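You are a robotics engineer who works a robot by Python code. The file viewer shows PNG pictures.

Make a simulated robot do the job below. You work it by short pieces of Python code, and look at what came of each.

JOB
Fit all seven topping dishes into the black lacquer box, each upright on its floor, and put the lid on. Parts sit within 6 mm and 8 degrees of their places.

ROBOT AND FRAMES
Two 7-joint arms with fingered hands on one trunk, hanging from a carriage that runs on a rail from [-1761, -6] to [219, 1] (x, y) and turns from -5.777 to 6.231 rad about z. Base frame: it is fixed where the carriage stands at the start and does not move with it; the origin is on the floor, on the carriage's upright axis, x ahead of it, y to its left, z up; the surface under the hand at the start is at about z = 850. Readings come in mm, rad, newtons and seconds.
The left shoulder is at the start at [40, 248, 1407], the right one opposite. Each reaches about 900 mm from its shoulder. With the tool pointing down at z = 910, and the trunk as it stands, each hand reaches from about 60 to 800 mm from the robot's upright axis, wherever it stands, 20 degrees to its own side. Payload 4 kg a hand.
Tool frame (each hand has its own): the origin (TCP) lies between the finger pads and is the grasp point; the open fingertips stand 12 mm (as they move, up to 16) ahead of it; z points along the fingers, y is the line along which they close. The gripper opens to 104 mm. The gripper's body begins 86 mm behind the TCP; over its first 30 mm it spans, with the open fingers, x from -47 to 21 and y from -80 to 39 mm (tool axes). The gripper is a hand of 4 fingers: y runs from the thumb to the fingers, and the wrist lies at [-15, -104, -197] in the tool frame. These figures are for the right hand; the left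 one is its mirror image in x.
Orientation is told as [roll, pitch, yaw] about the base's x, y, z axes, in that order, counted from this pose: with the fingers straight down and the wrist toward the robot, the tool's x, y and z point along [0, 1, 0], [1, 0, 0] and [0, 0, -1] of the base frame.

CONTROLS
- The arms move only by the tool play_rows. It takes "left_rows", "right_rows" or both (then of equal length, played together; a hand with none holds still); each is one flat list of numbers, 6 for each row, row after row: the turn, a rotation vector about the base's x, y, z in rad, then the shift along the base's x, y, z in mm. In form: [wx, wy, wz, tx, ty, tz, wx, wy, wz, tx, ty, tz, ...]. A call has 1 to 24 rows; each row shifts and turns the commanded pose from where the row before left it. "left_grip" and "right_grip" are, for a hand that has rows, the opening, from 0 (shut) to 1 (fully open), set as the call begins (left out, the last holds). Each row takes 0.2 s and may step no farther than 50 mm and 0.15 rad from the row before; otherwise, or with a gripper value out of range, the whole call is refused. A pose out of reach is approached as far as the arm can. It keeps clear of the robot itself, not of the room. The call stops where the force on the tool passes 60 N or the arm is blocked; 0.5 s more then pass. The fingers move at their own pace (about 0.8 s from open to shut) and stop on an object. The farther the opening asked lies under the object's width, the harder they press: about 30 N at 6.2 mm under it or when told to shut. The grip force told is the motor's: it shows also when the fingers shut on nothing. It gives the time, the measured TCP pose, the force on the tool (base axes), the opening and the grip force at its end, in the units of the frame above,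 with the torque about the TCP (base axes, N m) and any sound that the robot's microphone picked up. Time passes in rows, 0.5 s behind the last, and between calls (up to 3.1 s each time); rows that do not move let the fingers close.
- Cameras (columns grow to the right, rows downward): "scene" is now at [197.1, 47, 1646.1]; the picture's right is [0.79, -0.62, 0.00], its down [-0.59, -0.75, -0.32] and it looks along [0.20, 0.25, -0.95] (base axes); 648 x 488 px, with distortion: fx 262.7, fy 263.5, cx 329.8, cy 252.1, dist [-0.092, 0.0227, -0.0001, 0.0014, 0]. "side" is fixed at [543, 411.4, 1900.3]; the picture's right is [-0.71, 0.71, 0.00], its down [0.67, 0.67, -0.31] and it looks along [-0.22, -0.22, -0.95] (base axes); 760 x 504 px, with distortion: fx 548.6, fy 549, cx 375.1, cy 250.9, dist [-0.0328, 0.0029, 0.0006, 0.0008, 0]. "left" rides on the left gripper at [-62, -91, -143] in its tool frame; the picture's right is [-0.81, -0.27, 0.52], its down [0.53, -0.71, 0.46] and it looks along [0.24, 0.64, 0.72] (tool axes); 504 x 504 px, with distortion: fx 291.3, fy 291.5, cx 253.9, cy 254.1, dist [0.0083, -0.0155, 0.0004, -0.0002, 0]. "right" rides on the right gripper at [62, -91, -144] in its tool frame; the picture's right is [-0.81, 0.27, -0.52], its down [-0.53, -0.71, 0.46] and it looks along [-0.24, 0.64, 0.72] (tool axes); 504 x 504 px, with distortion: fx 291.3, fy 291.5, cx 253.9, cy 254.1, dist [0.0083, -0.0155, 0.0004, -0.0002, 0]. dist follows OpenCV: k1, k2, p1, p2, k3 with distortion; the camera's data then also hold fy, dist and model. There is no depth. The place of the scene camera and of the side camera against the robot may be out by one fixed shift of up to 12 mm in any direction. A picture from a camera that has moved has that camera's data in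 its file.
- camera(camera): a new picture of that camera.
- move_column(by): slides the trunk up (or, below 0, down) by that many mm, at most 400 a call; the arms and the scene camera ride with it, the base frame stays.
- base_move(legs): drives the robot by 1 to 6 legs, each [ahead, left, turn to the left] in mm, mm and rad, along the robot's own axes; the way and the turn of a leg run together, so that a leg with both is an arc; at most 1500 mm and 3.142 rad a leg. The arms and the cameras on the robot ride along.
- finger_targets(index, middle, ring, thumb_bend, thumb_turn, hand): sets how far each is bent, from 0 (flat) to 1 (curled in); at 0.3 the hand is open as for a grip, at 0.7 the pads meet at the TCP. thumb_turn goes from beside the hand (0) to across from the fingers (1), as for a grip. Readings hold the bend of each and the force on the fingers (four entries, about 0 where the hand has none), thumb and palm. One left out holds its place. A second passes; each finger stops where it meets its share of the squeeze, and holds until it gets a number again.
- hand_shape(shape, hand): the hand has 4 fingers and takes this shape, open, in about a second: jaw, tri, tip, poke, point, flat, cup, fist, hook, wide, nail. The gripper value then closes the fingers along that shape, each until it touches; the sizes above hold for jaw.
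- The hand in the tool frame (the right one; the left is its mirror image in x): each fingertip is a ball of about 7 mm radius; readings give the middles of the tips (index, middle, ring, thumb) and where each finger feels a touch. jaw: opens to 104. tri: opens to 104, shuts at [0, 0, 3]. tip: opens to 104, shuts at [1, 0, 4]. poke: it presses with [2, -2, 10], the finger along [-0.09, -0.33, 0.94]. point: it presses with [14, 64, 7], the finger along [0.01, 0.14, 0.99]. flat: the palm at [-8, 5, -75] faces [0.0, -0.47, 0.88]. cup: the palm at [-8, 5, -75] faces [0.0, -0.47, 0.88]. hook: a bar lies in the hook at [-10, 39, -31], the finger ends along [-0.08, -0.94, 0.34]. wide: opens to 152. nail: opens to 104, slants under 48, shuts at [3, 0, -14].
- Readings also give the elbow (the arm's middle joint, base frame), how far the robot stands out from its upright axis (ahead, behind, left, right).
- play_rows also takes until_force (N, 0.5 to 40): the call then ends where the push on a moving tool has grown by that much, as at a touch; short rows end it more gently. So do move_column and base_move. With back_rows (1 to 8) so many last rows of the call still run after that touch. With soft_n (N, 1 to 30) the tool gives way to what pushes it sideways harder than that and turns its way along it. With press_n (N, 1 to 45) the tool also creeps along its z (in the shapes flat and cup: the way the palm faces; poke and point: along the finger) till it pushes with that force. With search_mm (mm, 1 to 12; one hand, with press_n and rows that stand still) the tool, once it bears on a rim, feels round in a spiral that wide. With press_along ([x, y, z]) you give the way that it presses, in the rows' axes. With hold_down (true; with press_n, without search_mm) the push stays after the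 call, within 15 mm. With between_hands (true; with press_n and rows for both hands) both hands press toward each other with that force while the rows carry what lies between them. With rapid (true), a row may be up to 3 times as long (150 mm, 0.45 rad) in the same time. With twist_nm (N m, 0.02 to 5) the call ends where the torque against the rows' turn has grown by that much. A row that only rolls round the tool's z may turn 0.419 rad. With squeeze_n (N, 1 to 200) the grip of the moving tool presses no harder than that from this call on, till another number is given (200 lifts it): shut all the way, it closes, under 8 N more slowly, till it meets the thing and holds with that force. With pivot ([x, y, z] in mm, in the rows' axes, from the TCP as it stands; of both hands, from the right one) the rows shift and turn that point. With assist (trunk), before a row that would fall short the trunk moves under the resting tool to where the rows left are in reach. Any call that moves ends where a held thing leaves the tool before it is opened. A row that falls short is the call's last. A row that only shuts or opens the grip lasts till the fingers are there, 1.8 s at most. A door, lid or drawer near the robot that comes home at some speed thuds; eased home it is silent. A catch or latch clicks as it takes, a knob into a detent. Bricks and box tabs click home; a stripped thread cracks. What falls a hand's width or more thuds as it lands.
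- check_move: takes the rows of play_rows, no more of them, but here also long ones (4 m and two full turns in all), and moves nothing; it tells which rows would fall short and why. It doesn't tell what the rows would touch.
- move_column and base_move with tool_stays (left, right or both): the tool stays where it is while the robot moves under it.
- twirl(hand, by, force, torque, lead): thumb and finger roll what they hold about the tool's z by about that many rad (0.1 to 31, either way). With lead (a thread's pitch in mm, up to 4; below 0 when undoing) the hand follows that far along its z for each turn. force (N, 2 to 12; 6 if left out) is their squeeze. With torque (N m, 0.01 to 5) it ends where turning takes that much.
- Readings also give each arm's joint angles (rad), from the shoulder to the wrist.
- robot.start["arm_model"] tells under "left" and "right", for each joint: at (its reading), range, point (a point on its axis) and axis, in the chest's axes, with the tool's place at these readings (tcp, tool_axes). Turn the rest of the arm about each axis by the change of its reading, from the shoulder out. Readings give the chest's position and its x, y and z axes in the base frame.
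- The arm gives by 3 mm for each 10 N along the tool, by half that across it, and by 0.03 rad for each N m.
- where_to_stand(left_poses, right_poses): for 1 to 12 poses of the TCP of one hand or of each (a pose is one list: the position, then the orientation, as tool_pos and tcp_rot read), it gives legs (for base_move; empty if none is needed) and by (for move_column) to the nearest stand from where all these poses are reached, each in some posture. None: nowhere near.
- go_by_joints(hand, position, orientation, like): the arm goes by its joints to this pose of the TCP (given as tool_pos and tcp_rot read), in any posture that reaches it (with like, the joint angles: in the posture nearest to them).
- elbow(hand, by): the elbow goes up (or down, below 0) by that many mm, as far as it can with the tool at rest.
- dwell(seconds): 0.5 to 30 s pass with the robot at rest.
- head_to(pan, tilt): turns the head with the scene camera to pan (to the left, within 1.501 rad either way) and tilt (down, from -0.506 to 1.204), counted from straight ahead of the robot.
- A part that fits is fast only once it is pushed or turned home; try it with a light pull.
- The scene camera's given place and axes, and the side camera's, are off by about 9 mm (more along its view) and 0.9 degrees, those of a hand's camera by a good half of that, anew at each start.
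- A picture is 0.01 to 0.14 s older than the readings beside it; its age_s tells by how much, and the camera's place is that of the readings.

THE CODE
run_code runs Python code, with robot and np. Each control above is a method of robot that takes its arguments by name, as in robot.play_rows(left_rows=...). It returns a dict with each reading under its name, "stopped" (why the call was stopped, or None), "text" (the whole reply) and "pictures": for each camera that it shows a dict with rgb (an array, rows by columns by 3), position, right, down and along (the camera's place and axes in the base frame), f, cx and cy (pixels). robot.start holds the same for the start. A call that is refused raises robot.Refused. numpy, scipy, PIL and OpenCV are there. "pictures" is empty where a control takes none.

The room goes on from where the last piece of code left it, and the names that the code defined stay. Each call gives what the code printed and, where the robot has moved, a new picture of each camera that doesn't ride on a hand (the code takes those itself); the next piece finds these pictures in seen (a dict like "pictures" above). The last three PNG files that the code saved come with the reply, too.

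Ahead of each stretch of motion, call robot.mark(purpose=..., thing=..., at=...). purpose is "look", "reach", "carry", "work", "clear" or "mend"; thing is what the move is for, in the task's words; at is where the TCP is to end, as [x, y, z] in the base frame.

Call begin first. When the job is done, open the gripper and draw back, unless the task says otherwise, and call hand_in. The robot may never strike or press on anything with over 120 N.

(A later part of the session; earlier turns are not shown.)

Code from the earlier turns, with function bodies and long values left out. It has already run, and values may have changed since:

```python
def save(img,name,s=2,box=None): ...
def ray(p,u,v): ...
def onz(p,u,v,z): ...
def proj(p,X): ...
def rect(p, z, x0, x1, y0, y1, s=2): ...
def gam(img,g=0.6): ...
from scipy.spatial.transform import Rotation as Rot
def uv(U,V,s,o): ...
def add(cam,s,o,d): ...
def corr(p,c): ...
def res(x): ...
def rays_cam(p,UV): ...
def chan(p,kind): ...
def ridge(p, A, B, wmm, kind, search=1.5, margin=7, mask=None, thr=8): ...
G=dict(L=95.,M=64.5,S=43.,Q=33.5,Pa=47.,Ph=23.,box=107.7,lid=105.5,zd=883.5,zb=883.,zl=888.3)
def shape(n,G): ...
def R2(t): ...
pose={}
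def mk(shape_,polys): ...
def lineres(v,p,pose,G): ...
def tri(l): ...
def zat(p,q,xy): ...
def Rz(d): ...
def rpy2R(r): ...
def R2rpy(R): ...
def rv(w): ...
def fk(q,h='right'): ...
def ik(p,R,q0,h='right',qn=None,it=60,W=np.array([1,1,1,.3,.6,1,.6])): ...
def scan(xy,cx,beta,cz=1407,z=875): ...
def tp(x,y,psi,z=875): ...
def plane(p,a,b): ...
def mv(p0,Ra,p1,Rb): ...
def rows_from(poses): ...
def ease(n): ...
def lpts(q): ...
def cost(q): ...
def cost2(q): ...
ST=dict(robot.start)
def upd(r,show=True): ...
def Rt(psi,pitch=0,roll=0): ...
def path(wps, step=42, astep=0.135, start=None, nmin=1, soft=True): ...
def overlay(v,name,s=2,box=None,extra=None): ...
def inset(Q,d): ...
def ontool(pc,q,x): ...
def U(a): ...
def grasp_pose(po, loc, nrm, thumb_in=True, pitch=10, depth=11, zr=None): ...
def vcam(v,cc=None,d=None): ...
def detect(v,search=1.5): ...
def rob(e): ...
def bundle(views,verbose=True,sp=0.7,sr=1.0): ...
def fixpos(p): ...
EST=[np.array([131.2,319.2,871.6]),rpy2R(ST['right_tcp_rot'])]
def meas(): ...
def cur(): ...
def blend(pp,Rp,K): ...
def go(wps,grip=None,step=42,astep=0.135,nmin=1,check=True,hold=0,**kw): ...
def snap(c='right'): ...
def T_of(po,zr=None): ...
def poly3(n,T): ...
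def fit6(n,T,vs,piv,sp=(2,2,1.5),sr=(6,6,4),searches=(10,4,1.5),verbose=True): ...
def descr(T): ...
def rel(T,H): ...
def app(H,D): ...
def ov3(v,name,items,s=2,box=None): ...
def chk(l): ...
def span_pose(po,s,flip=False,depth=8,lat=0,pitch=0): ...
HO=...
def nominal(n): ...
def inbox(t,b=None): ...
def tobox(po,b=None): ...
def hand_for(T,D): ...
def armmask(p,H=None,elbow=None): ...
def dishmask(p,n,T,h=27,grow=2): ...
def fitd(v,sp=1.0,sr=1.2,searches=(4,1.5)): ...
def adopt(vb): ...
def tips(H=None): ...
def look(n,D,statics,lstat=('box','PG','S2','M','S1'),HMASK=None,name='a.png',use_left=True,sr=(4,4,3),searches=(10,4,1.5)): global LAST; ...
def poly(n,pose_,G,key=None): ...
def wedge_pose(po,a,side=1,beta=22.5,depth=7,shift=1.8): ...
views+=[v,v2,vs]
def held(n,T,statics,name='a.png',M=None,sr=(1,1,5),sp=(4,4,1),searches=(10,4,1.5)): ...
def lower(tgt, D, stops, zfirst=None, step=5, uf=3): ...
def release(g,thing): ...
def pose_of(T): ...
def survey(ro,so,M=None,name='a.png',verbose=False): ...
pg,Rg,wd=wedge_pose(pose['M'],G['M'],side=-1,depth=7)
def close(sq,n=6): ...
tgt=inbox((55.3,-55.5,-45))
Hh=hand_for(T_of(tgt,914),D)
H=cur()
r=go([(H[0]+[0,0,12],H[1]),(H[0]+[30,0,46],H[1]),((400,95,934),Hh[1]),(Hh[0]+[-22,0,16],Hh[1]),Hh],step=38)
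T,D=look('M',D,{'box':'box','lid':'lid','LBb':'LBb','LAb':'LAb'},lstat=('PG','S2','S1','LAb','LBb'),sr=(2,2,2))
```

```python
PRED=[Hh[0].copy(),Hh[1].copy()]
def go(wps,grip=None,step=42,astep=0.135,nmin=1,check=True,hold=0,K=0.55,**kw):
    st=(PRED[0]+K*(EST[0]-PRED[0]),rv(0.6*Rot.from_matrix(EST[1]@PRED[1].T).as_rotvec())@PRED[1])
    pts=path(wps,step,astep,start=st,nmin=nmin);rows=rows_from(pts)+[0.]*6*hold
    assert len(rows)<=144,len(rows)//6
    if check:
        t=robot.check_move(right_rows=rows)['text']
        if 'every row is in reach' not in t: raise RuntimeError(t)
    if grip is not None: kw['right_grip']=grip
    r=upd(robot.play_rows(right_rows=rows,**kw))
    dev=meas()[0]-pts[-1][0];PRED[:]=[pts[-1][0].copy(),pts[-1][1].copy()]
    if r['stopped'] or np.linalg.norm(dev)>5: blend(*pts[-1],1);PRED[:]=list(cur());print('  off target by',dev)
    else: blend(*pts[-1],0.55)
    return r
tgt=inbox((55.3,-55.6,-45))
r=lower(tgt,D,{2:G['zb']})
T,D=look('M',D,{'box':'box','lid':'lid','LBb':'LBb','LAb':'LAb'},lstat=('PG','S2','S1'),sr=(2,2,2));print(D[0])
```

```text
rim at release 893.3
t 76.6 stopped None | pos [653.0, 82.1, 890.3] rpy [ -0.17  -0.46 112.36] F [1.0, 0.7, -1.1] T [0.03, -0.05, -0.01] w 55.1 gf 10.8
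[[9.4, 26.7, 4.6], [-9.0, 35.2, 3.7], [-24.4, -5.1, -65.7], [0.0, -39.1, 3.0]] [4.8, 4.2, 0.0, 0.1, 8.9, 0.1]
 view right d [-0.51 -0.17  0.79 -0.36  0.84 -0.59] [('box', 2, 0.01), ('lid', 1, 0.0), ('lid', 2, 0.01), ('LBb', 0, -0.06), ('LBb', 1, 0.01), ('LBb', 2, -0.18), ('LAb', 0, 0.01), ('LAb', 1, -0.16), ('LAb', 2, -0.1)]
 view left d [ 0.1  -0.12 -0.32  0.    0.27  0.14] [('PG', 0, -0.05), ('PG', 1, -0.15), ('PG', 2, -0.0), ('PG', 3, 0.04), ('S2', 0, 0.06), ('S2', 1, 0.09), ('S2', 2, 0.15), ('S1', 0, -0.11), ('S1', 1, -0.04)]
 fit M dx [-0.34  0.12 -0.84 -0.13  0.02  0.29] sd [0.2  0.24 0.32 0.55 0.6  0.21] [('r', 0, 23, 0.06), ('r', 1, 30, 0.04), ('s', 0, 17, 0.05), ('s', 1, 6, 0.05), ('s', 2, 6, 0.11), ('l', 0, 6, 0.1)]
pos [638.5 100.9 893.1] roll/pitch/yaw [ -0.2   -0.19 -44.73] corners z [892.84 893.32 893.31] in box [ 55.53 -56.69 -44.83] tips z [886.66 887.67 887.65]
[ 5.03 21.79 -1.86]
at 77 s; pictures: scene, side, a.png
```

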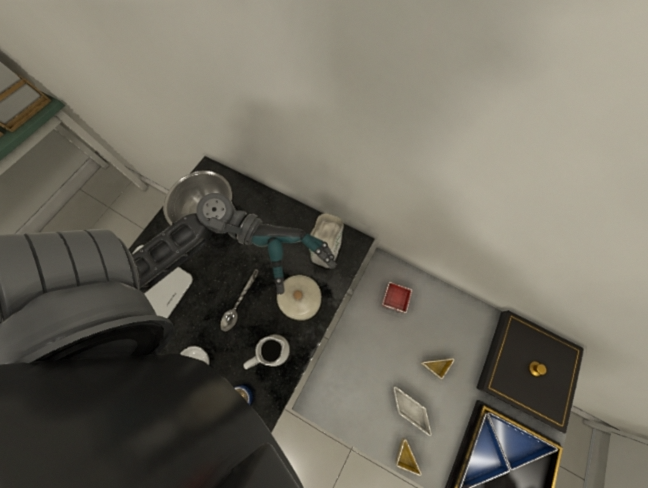

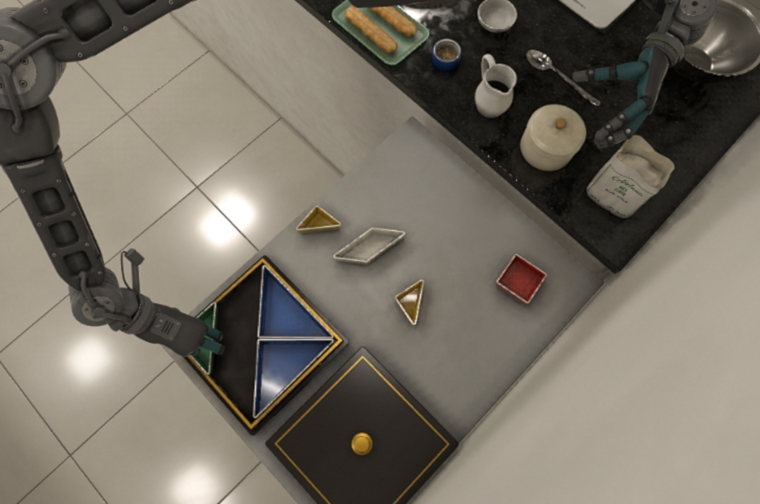

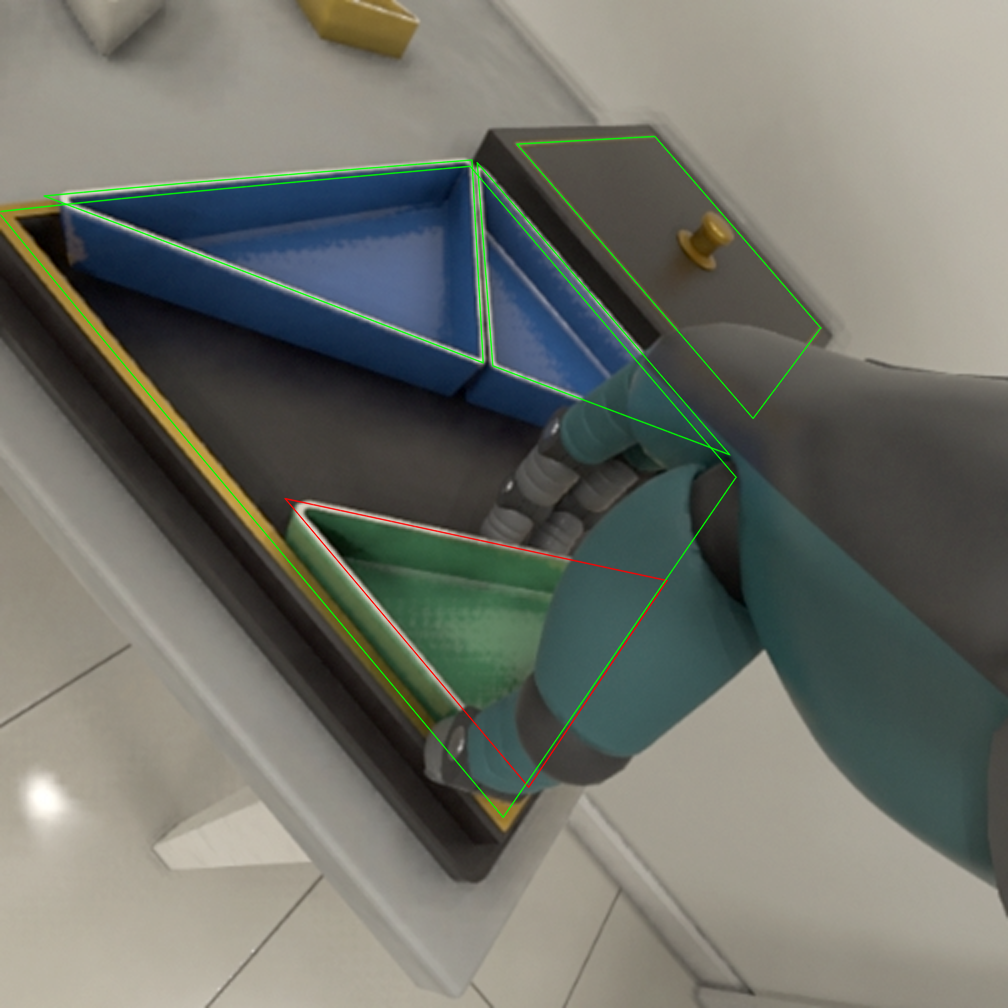

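```python
release(0.72,'green topping dish')
T,D2=held('M',T_of(tgt,G['zs']),{'box':'box','lid':'lid','LBb':'LBb','LAb':'LAb'},sr=(1,1,2),sp=(2,2,1),searches=(5,1.5))
pose['Mb']=pose_of(T);print(tobox(pose['Mb']))
print('Q,Sa V',chk([(600,150,930,110),(143,424,873,99),(582,104,884,45),(450,80,930,140),(337,56,873,232),(440,70,930,160),(530,78,895,90)]))
print('Q,Sa wedge',chk([(600,150,930,110),(143,424,873,99),(582,104,884,45),(450,80,930,130),(337,56,873,209),(440,70,930,140),(530,78,895,67.5)]))
print('Q,Sa wedge2',chk([(600,150,930,110),(143,424,873,99),(582,104,884,45),(337,56,873,74),(440,70,930,0),(530,78,895,-67.5)]))
print('Sa first',chk([(500,80,930,160),(337,56,873,209),(440,70,930,140),(530,78,895,67.5),(143,424,873,99),(582,104,884,45)]))
```

```text
t 77.9 stopped None | pos [652.4, 82.8, 891.7] rpy [ -0.17  -0.46 112.36] F [0.8, -0.4, -0.4] T [-0.03, -0.01, 0.0] w 77.2 gf 0.1
[[9.2, 45.1, 4.3], [-8.8, 43.6, 3.2], [-24.8, -7.0, -56.1], [-0.3, -44.8, 3.3]] [0.0, 0.0, 0.0, 0.0, 0.0, 0.1] []
 view right d [-0.72  0.27  0.42 -0.34  0.31  0.27] [('box', 2, 0.02), ('lid', 1, -0.02), ('lid', 2, -0.02), ('LBb', 0, -0.03), ('LBb', 1, -0.02), ('LBb', 2, -0.18), ('LAb', 0, 0.01), ('LAb', 1, -0.19), ('LAb', 2, -0.03)]
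 fit M dx [ 0.68 -0.79  0.25 -0.28  0.24  0.12] sd [0.24 0.18 0.3  0.49 0.54 0.2 ] [('r', 0, 24, 0.05), ('r', 1, 30, 0.05), ('s', 0, 17, 0.1), ('s', 1, 6, 0.12), ('s', 2, 7, 0.01)]
pos [638.9 101.1 887.1] roll/pitch/yaw [ -0.37  -0.03 -44.78] corners z [886.68 887.56 887.16] D [ 3.93 21.29  4.47] tips z [887.5  888.61 887.67]
[ 55.92 -56.44 -44.88]
Q,Sa V right hand would fall short: row 2, 3 (row 2: joint 5, 7 at its end (1 is at the shoulder); short by 112.0 mm and 0.052 rad; another posture of the arm reaches the last pose; with assist the robot looks for a place from which the rows are in reach)
Q,Sa wedge right hand would fall short: row 2, 3 (row 2: joint 5, 7 at its end (1 is at the shoulder); short by 112.0 mm and 0.052 rad; another posture of the arm reaches the last pose; with assist the robot looks for a place from which the rows are in reach)
Q,Sa wedge2 right hand would fall short: row 2, 3, 5, 6 (row 2: joint 5, 7 at its end (1 is at the shoulder); short by 112.0 mm and 0.052 rad; another posture of the arm reaches the last pose; with assist the robot looks for a place from which the rows are in reach)
Sa first every row is in reach
at 78 s; pictures: scene, side, a.png
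```

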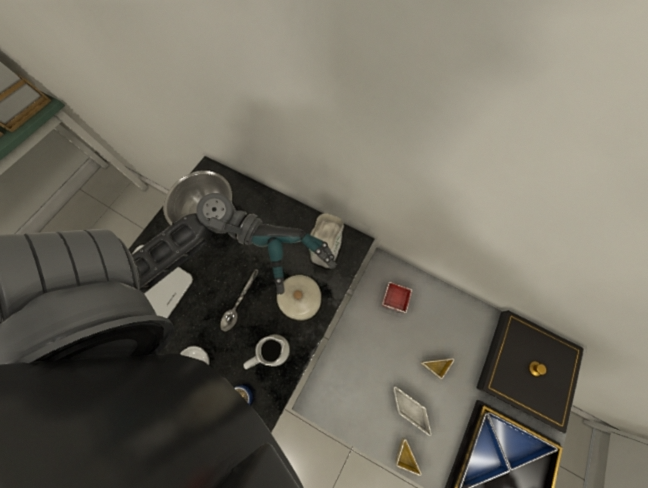

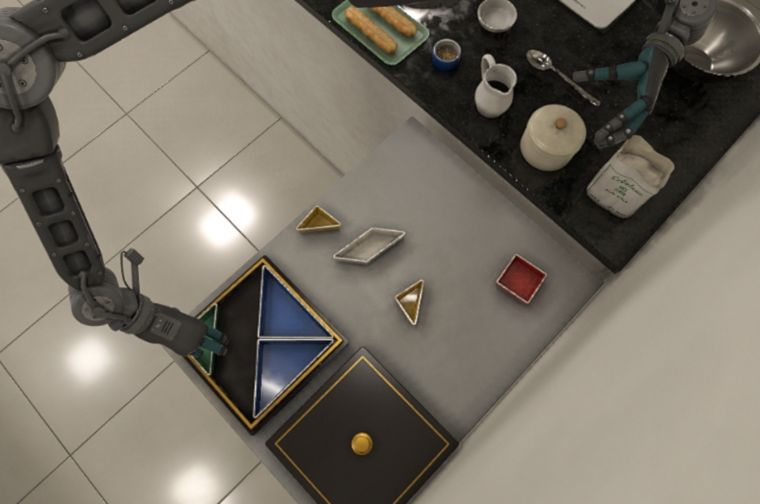

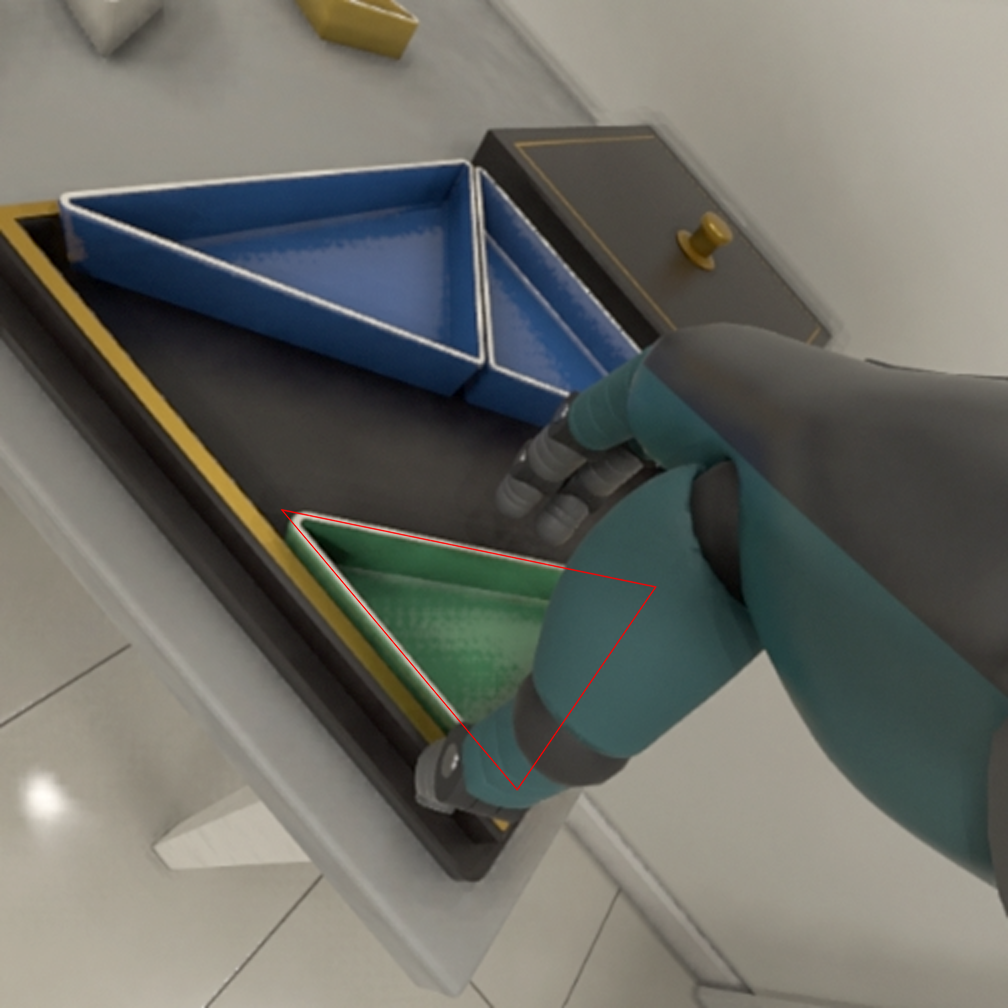

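```python
def wedge_pose(po,a,side=1,beta=22.5,depth=7,shift=1.8,lat=0,thumb_on_hyp=False):
    u=U(side*beta);c=np.array([a*0.31,0])+lat*U(side*(beta+90))
    t=(a+0.7-c[0]-side*c[1])/(u[0]+abs(u[1]));lg=c+t*u+6*U(side*45)
    hy=c-u*(c[0]+0.5)/u[0]-[6,0]
    th,fi=(hy,lg) if thumb_on_hyp else (lg,hy)
    e=(fi-th)/np.linalg.norm(fi-th);m=(th+fi)/2+e*shift;ang=np.degrees(np.arctan2(e[1],e[0]))
    R=Rt(po[2]+ang);xy=po[:2]+R2(np.radians(po[2]))@m
    return np.r_[xy,G['zd']-depth]-R@np.array([0,-0.35,3.8]),R,np.linalg.norm(th-fi)
gS2=dict(side=-1,lat=3.5,thumb_on_hyp=True,depth=7)
pg,Rg,wd=wedge_pose(pose['S2'],G['S'],**gS2);print(pg,wd,np.degrees(R2rpy(Rg)))
H=cur()
robot.mark(purpose='reach',thing='small yellow topping dish',at=pg.round(0).tolist())
r=go([(H[0]+[0,0,24],H[1]),(H[0]+[-50,0,42],Rt(124)),((400,62,930),Rt(190)),(pg+[6,0,38],Rt(206)),(pg+[0,0,24],Rg)],step=44)
print(ST['right_fingertips'],ST['right_joint angles'],ST['right_elbow'],ST['chest position'])
v,vs=survey(['S2','PG'],['box','lid','LAb','LBb','Mb','S1','Q']);print(pose['S2'],cur()[0])
```

```text
[333.19  64.43 874.13] 50.0612216445057 [   0.      0.   -150.75]
t 81.4 stopped None | pos [333.2, 64.4, 896.7] rpy [  -0.34   -0.06 -150.92] F [-0.7, 0.7, 0.9] T [-0.01, 0.0, -0.01] w 77.2 gf 0.0
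[[9.2, 45.1, 4.3], [-8.8, 43.6, 3.2], [-24.8, -7.0, -56.1], [-0.3, -44.8, 3.3]] [0.717, 1.276, -1.635, 2.03, -1.518, 1.035, 1.213] [552.2, -109.6, 1315.5] [0.5, 0.3, 1410.8]
 view right d [-0.18 -0.28 -0.64  0.26 -0.11  0.62] [('S2', 0, -0.2), ('S2', 1, 0.05), ('S2', 2, -0.23), ('PG', 0, 0.45), ('PG', 1, 0.38), ('PG', 2, -0.04), ('PG', 3, 0.16)]
{'LBb': [-104.68, -0.02, 0.08], 'LAb': [-3.11, 103.15, -89.5], 'Mb': [55.69, -56.72, -45.0]} box [583.17 157.44   0.09] zs 886.6 zd 877.0
[ 350.93   74.13 -128.29] [333.33  64.14 896.78]
at 81 s; pictures: scene, side, a.png
```

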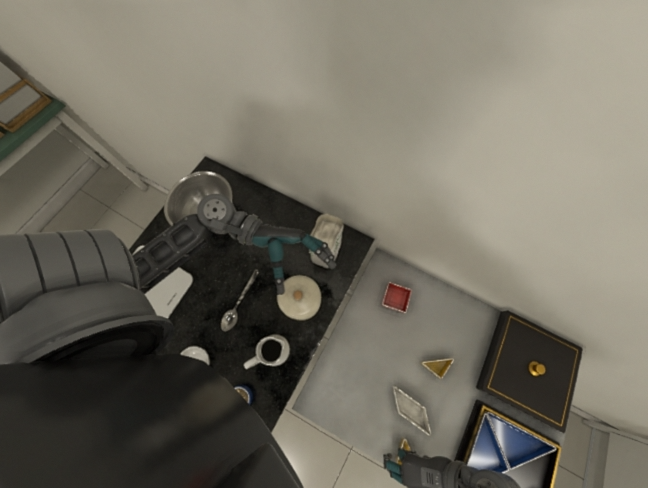

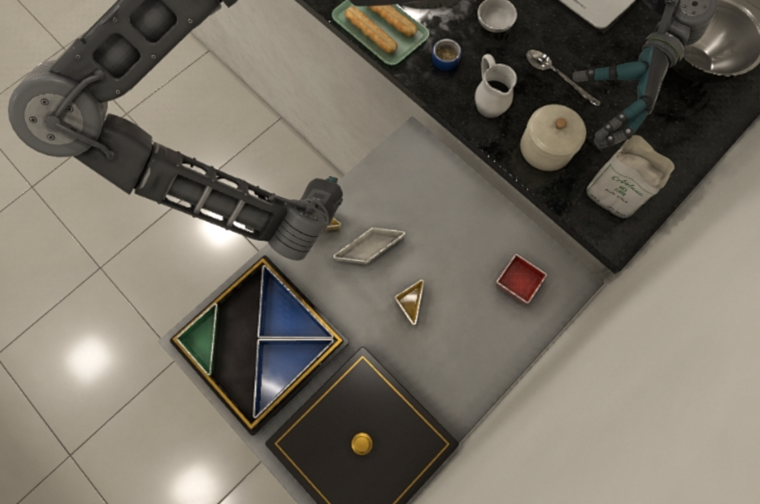

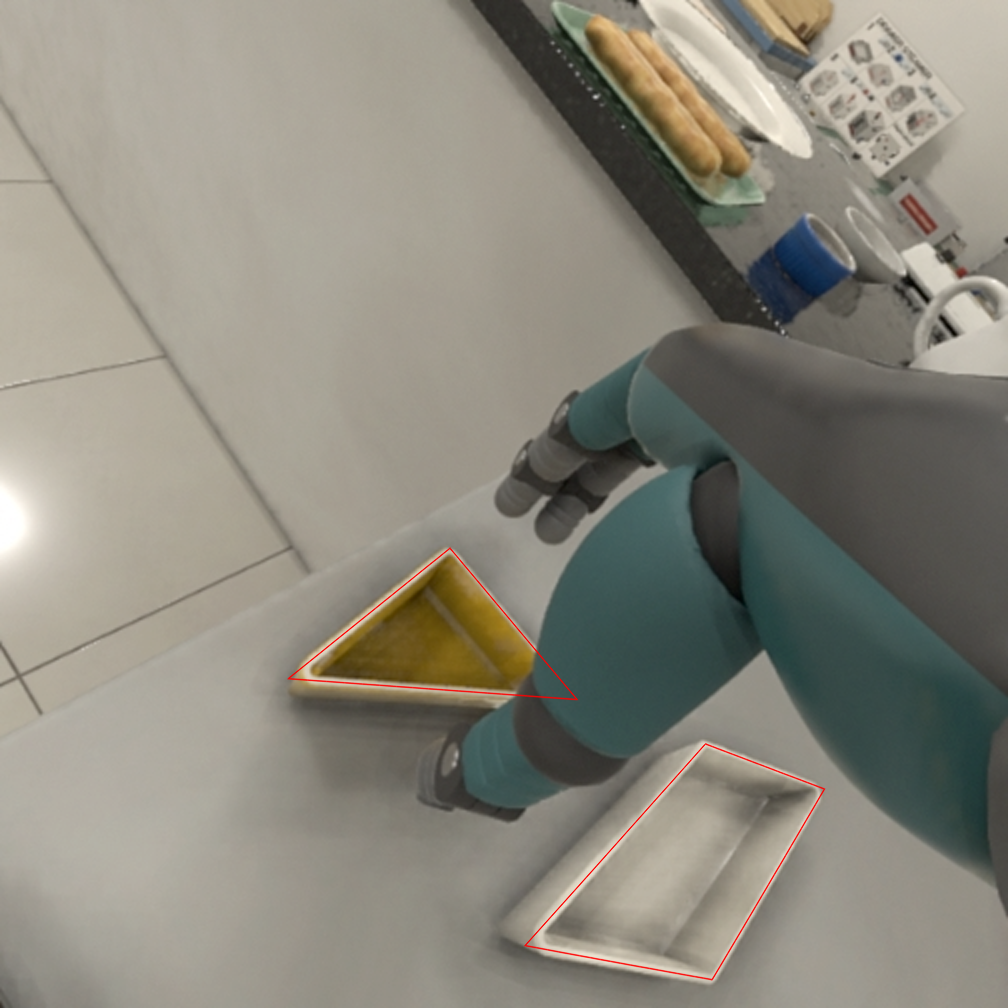

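```python
pg,Rg,wd=wedge_pose(pose['S2'],G['S'],**gS2)
r=go([(pg,Rg)],step=8,until_force=4,grip=0.56)
print(ST['right_fingertips'],ST['right_finger forces'])
HN=mk((504,504),[[(236,270),(245,235),(315,170),(350,155),(504,175),(504,504),(490,450),(420,415),(378,332),(305,385),(262,390),(222,378),(216,340),(235,325),(262,318),(268,292),(245,290)]])
if not r['stopped']:
    close(9)
    T,D=held('S2',T_of(pose['S2']),{'PG':'PG'},M=HN)
    print(chk([(340,62,930,205),(440,70,930,140),(530,78,895,67.5),(143,424,873,99),(582,104,884,45)]))
```

```text
t 83.0 stopped None | pos [334.3, 64.5, 875.1] rpy [  -0.34   -0.06 -150.92] F [-0.4, -1.1, -1.1] T [-0.02, 0.02, 0.0] w 58.6 gf 0.1
[[9.4, 36.5, 3.9], [-9.4, 35.6, 4.3], [-24.9, -6.4, -54.5], [-0.1, -36.9, 2.7]] [0.1, 0.1, 0.1, 0.1, 0.1, 0.1]
t 85.3 stopped None | pos [334.3, 64.4, 875.0] rpy [  -0.34   -0.06 -150.92] F [1.2, -0.7, -0.5] T [0.0, 0.04, -0.01] w 30.2 gf 7.2
[[9.4, 22.0, 4.2], [-7.6, 16.4, 3.9], [-25.9, -6.4, -63.3], [-0.8, -28.8, 2.7]] [3.6, 3.0, 0.0, 0.0, 6.6, 0.0]
 view right d [-0.15 -0.59 -0.71 -0.26 -0.1   0.11] [('PG', 0, -0.12), ('PG', 1, 0.02), ('PG', 2, 0.0), ('PG', 3, -0.02)]
 fit S2 dx [ 3.95 -1.43 -0.1   0.02  0.04  2.68] sd [0.45 0.16 0.69 0.96 0.76 0.26] [('r', 0, 14, 0.06), ('r', 1, 4, 0.17), ('r', 2, 40, 0.03)]
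pos [354.4  73.5 876.9] roll/pitch/yaw [  -0.04   -0.01 -125.61] corners z [876.9  876.97 876.95] D [  1.64 -22.8   -3.14] tips z [869.6  869.95 871.1 ]
every row is in reach
at 85 s; pictures: scene, side, a.png
```

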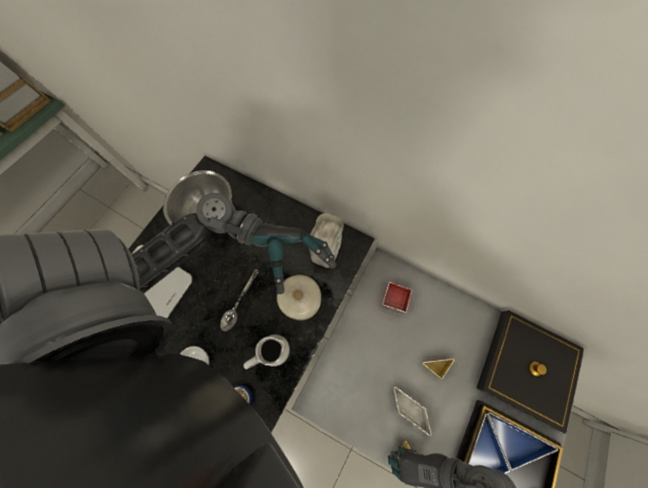

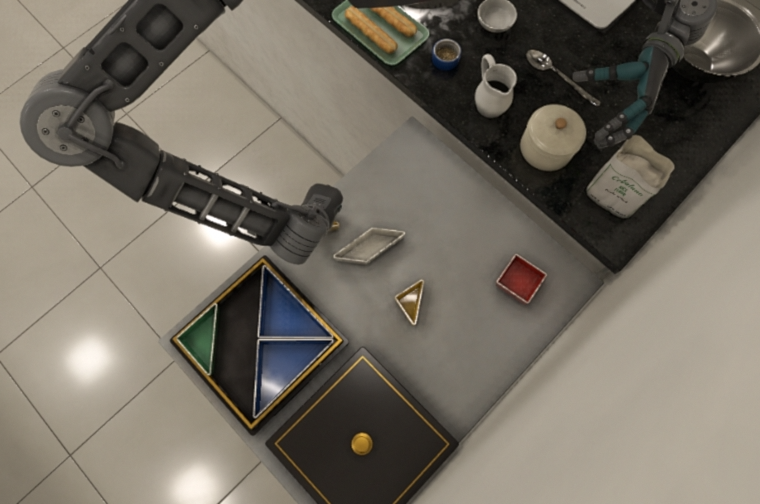

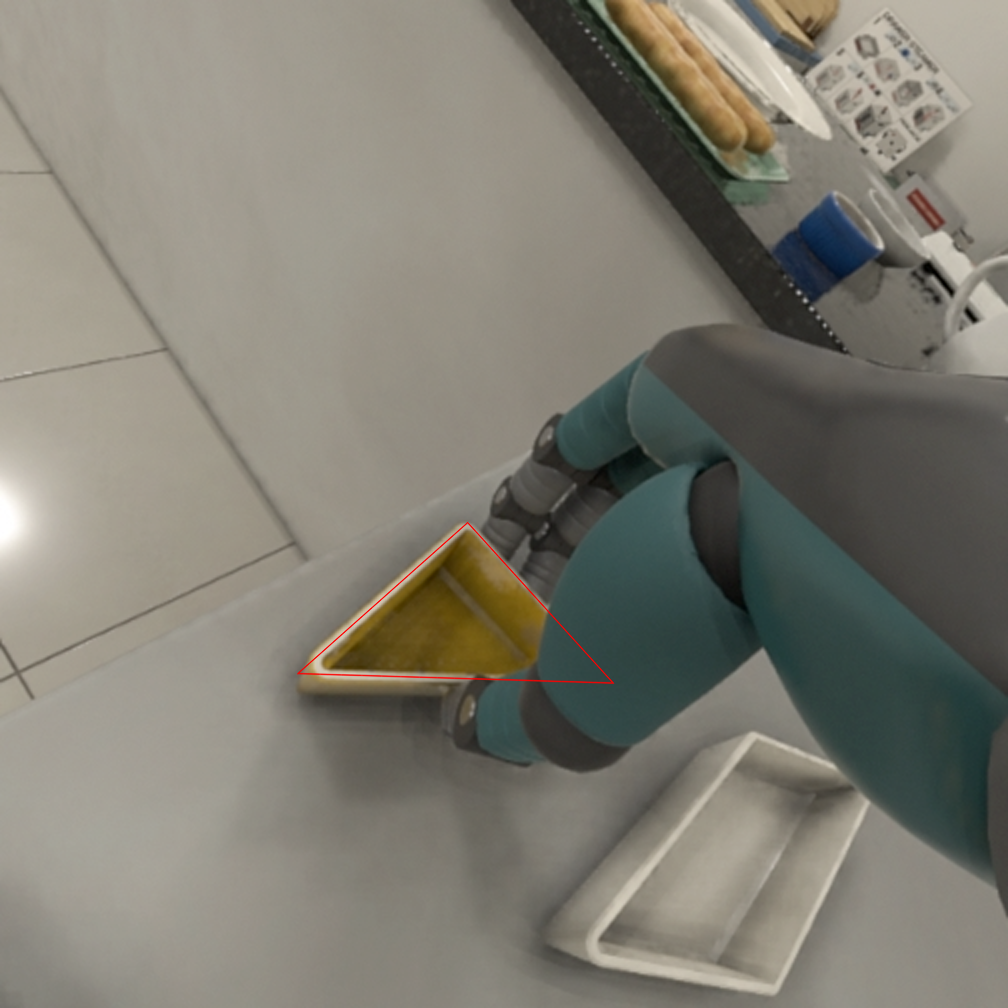

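```python
tgt=inbox((-53.5,-104.3,90));Hh=hand_for(T_of(tgt,919),D);print(Hh[0],np.degrees(R2rpy(Hh[1])))
H=cur()
robot.mark(purpose='carry',thing='small yellow topping dish',at=[round(Hh[0][0]),round(Hh[0][1]),890])
r=go([(H[0]+[0,0,12],H[1]),(H[0]+[12,0,46],Rt(198)),((440,70,934),Rt(135)),(Hh[0]+[-10,0,12],Rz(8)@Hh[1]),Hh],step=38,astep=0.14)
print(ST['right_fingertips'],ST['right_finger forces'],ST['right_joint angles'],ST['right_elbow'])
ST4={'box':'box','lid':'lid','LBb':'LBb','LAb':'LAb','Mb':'Mb'}
T,D=look('S2',D,ST4,lstat=('PG','S1'),sr=(2,2,3),HMASK=HN);print(D[0])
save(LAST[1]['p']['rgb'],'b.png',5,(120,200,360,450))
```

```text
[541.02  72.98 915.87] [-0.16 -0.01 64.85]
t 90.6 stopped None | pos [541.8, 72.6, 917.3] rpy [ 0.11 -0.06 64.97] F [0.1, -0.3, -0.7] T [-0.01, 0.03, -0.04] w 30.1 gf 8.9
[[9.4, 22.0, 4.2], [-9.6, 16.1, 3.1], [-25.0, -3.1, -65.9], [-0.8, -27.5, 3.1]] [4.5, 3.2, 0.1, 0.0, 7.5, 0.1] [1.218, 1.761, -2.265, 2.072, -0.325, -0.372, 1.775] [523.1, -231.2, 1400.5]
 view right d [ 0.12  0.13  0.05  0.69 -0.31 -0.51] [('box', 1, 0.29), ('box', 2, 0.31), ('lid', 1, -0.21), ('lid', 2, -0.0), ('lid', 3, -0.11), ('LBb', 0, -0.09), ('LBb', 1, 0.03), ('LBb', 2, -0.13), ('LAb', 0, 0.04), ('LAb', 1, -0.16), ('Mb', 1, -0.46), ('Mb', 2, 0.02)]
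 view left d [-0.38 -0.01 -0.09 -0.24 -0.   -0.01] [('PG', 0, -0.05), ('PG', 1, -0.16), ('PG', 2, -0.05), ('PG', 3, -0.09), ('S1', 0, -0.14), ('S1', 1, -0.05)]
 fit S2 dx [-0.1   0.29 -0.07 -1.38 -1.7   1.16] sd [0.17 0.25 0.89 1.42 1.29 0.27] [('r', 0, 14, 0.23), ('r', 2, 40, 0.1), ('s', 0, 5, 0.04), ('s', 2, 12, 0.13), ('l', 2, 6, 0.08)]
pos [530.7  53.1 920. ] roll/pitch/yaw [-1.57  1.27 91.28] corners z [918.67 921.26 918.92] in box [ -52.64 -104.21   91.19] tips z [912.61 913.69 913.63]
[  1.51 -22.58  -3.22]
at 91 s; pictures: scene, side, a.png, b.png
```

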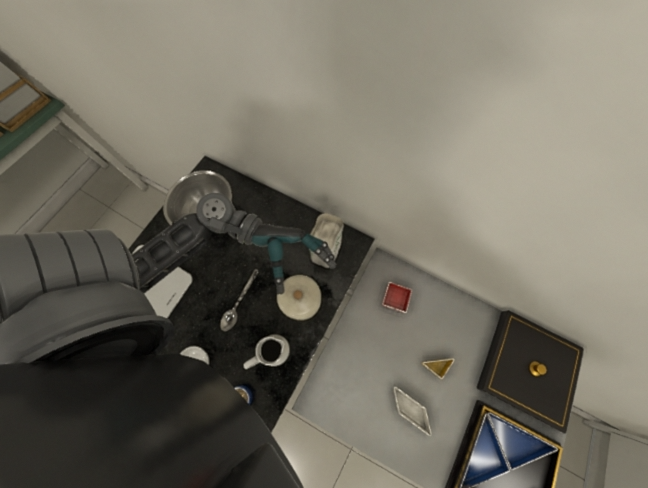

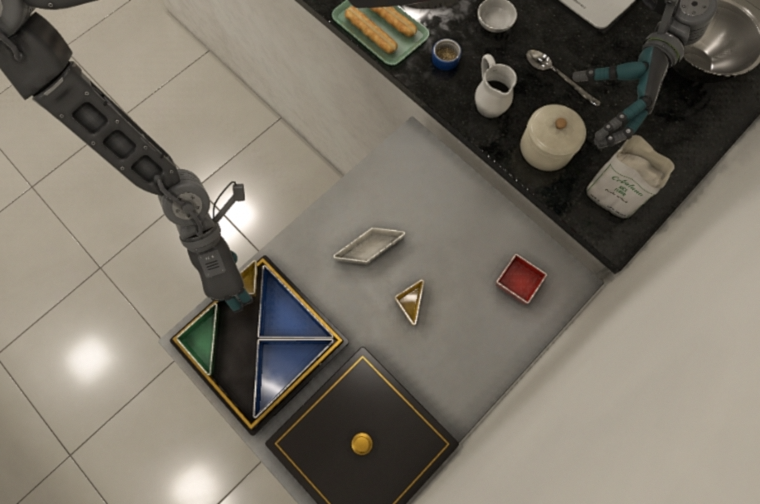

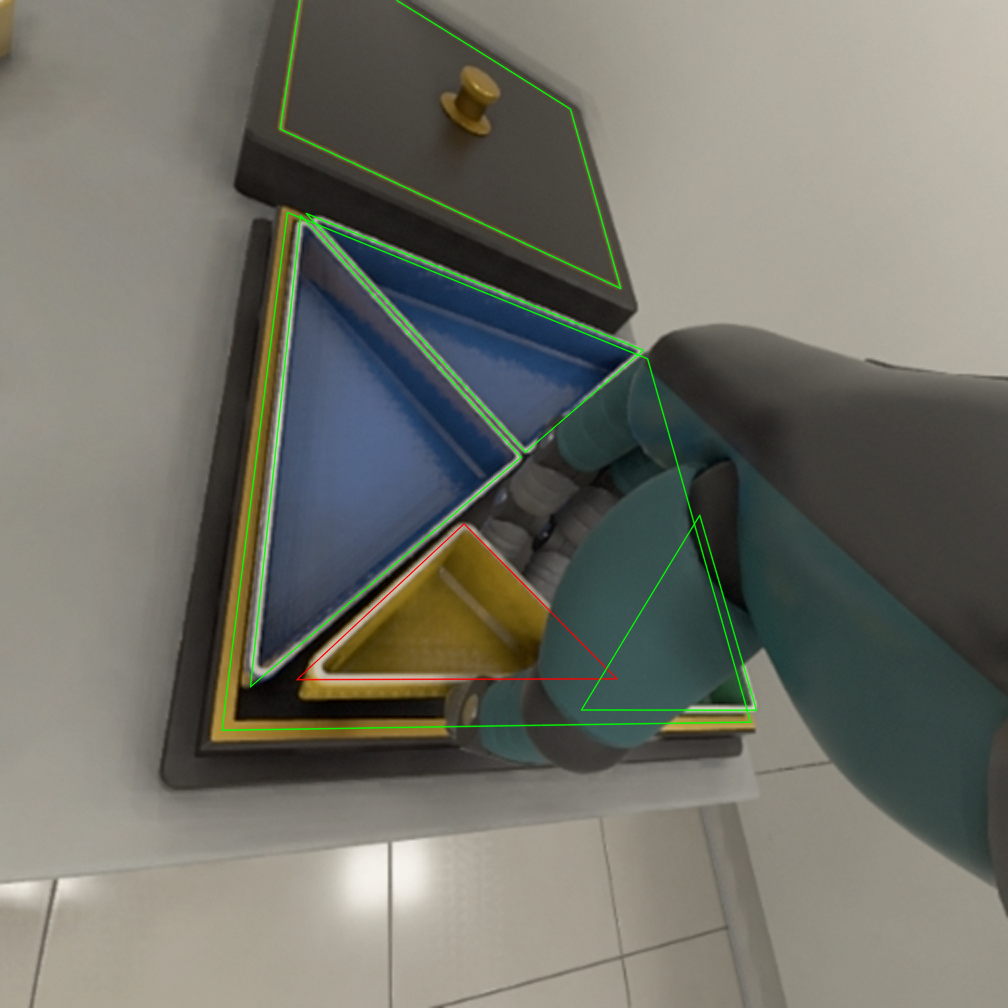

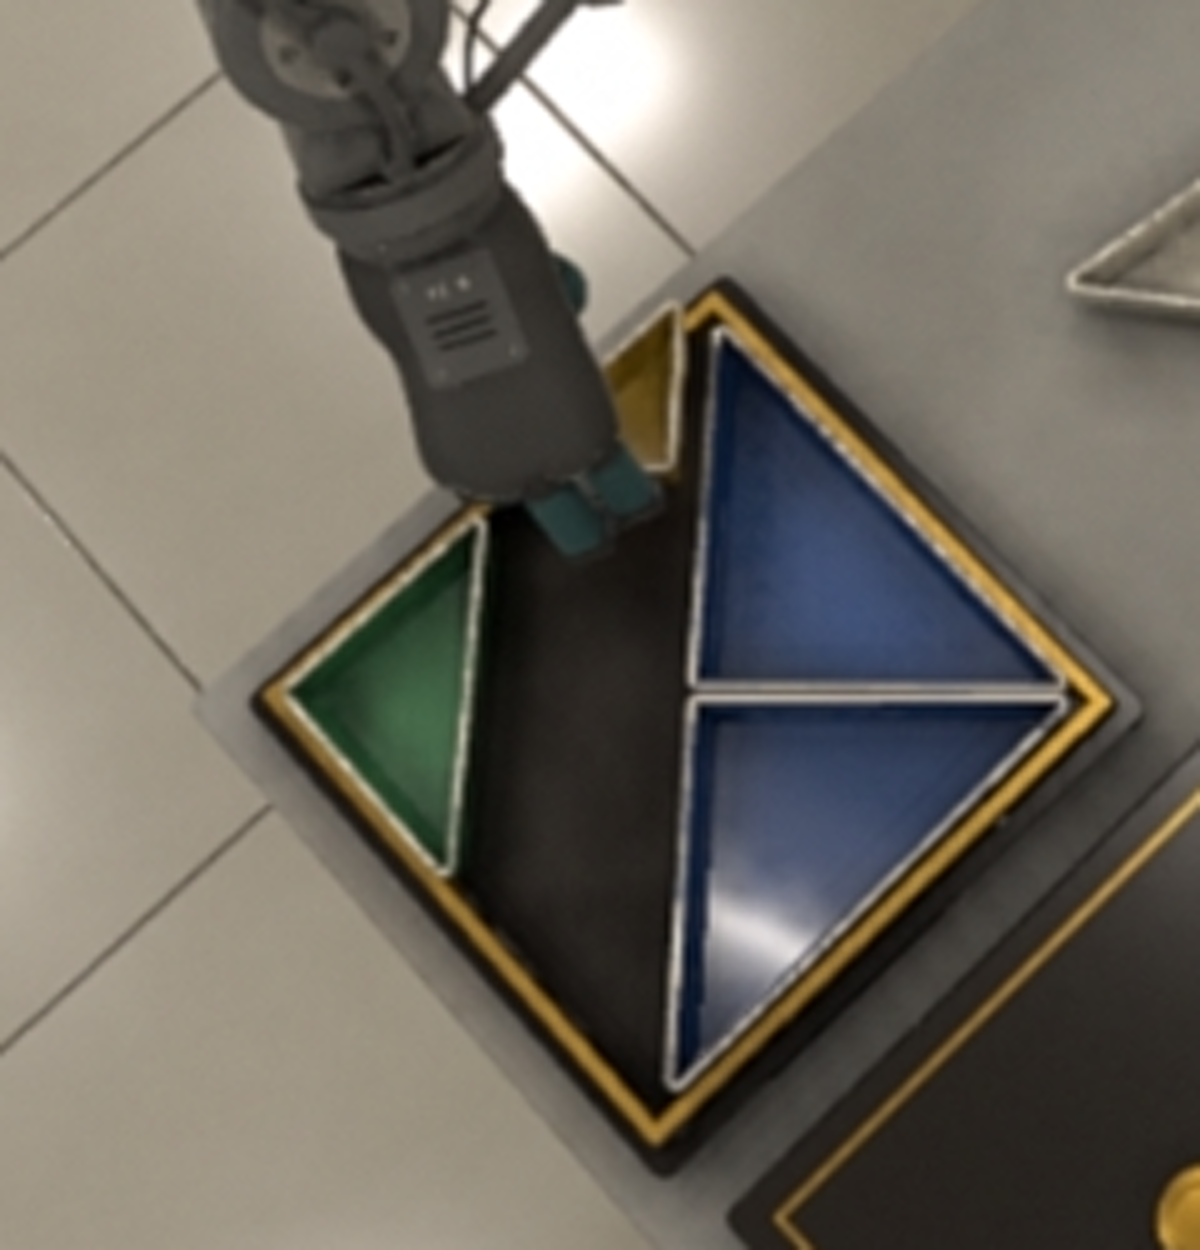

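```python
r=lower(tgt,D,{2:G['zb']})
T,D=look('S2',D,ST4,lstat=('PG','S1'),sr=(2,2,3),HMASK=HN,searches=(5,1.5));print(D[0])
```

```text
rim at release 892.9
t 93.2 stopped stopped in row 8 (right hand): the force on the tool changed by as much as was asked; the commanded pose now lies on the row's line, as far along as the tool got | pos [542.5, 72.5, 890.4] rpy [ 1.72 -0.46 63.77] F [0.3, -0.5, 0.2] T [-0.02, 0.03, -0.01] w 28.9 gf 8.7
  off target by [ 1.38 -0.19  0.62]
[[9.4, 22.0, 4.2], [-8.9, 17.3, 3.7], [-25.0, -3.1, -65.9], [-0.8, -27.5, 3.1]] [5.1, 2.8, 0.1, 0.0, 8.7, 0.1]
 view right d [-1.31  0.36 -0.63  0.3   1.06  0.53] [('box', 1, 0.23), ('box', 2, 0.29), ('lid', 1, -0.19), ('lid', 2, 0.03), ('lid', 3, -0.03), ('LBb', 0, -0.03), ('LBb', 1, 0.04), ('LBb', 2, -0.15), ('LAb', 0, 0.07), ('LAb', 1, -0.14), ('LAb', 2, 0.03), ('Mb', 1, -0.66)]
 view left d [-0.32 -0.02 -0.06 -0.41 -0.06  0.18] [('PG', 0, -0.02), ('PG', 1, -0.24), ('PG', 2, -0.05), ('PG', 3, -0.04), ('S1', 0, -0.21), ('S1', 1, -0.1)]
 fit S2 dx [-0.09  0.02  0.84 -0.61 -0.27 -0.29] sd [0.17 0.24 0.86 1.39 1.26 0.27] [('r', 0, 14, 0.06), ('r', 2, 40, 0.06), ('s', 0, 6, 0.09), ('s', 2, 13, 0.05), ('l', 2, 5, 0.05)]
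pos [529.6  53.4 893.8] roll/pitch/yaw [-0.41  0.76 89.93] corners z [893.43 894.11 893.15] in box [ -53.78 -103.94   89.83] tips z [885.95 885.85 886.35]
[  1.77 -22.56  -4.21]
at 93 s; pictures: scene, side, a.png
```

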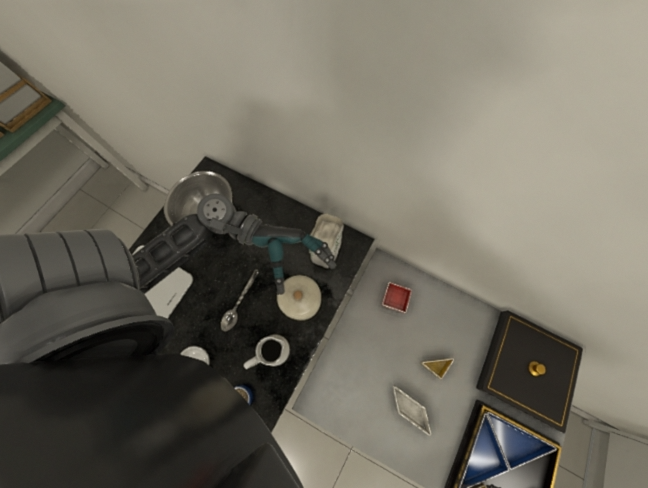

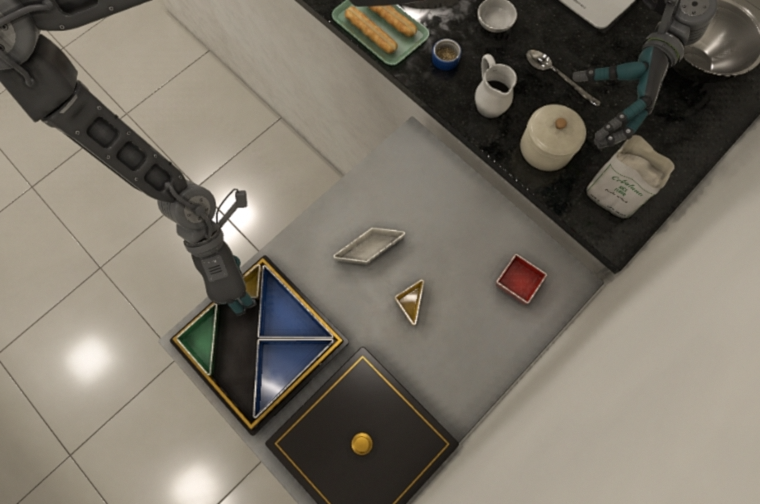

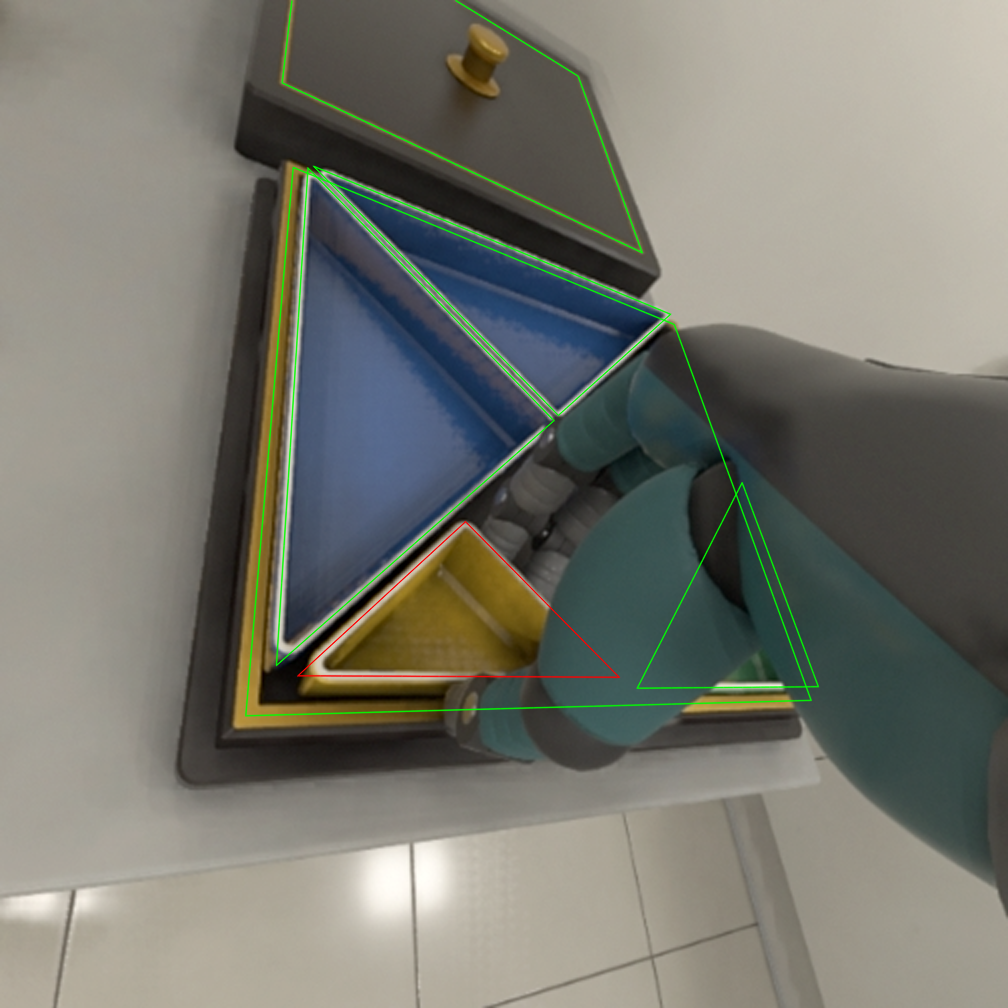

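```python
release(0.44,'small yellow topping dish')
T,D2=held('S2',T_of(tgt,G['zs']),ST4,sr=(1,1,4),sp=(2,2,1),searches=(6,1.5),M=HN,name='b.png')
pose['S2b']=pose_of(T);print(tobox(pose['S2b']))
ok=abs(T[0][2]-G['zs'])<2 and np.linalg.norm(pose['S2b'][:2]-tgt[:2])<4
pg,Rg=span_pose(pose['Q']+[0,0,90],0,depth=5.5);print(pg,np.degrees(R2rpy(Rg)))
print(chk([(541,73,925,66),(300,280,930,88),(143,424,873,99),(143,424,925,99),(582,104,930,45),(582,104,894,45)]))
```

```text
t 94.5 stopped None | pos [542.5, 72.6, 890.4] rpy [ 1.72 -0.4  63.77] F [0.6, 0.9, 0.0] T [0.0, 0.0, 0.01] w 44.5 gf 0.0
[[8.6, 29.5, 5.1], [-9.3, 29.8, 4.3], [-25.6, -7.7, -55.9], [0.1, -30.8, 2.6]] [0.1, 0.0, 0.1, 0.0, 0.0, 0.1] []
 view right d [-0.46  0.05 -0.22  0.26  0.88  0.7 ] [('box', 1, 0.24), ('box', 2, 0.3), ('lid', 1, -0.18), ('lid', 2, 0.01), ('lid', 3, -0.01), ('LBb', 0, -0.04), ('LBb', 1, 0.08), ('LBb', 2, -0.15), ('LAb', 0, 0.08), ('LAb', 1, -0.14), ('LAb', 2, 0.01), ('Mb', 1, -0.72)]
 fit S2 dx [-1.85  0.8   1.27 -0.03  0.34  1.57] sd [0.16 0.2  0.33 0.59 0.53 0.25] [('r', 0, 15, 0.08), ('r', 1, 11, 0.04), ('r', 2, 40, 0.06), ('s', 0, 6, 0.09), ('s', 2, 12, 0.05)]
pos [528.5  53.6 887.9] roll/pitch/yaw [ 0.34  0.02 91.66] corners z [888.2  887.64 887.9 ] D [  1.99 -22.78   1.37] tips z [884.8  885.03 886.56]
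[ -54.82 -103.78   91.57]
[143.07 424.58 874.55] [ 0.    0.   99.11]
every row is in reach
at 95 s; pictures: scene, side, b.png
```

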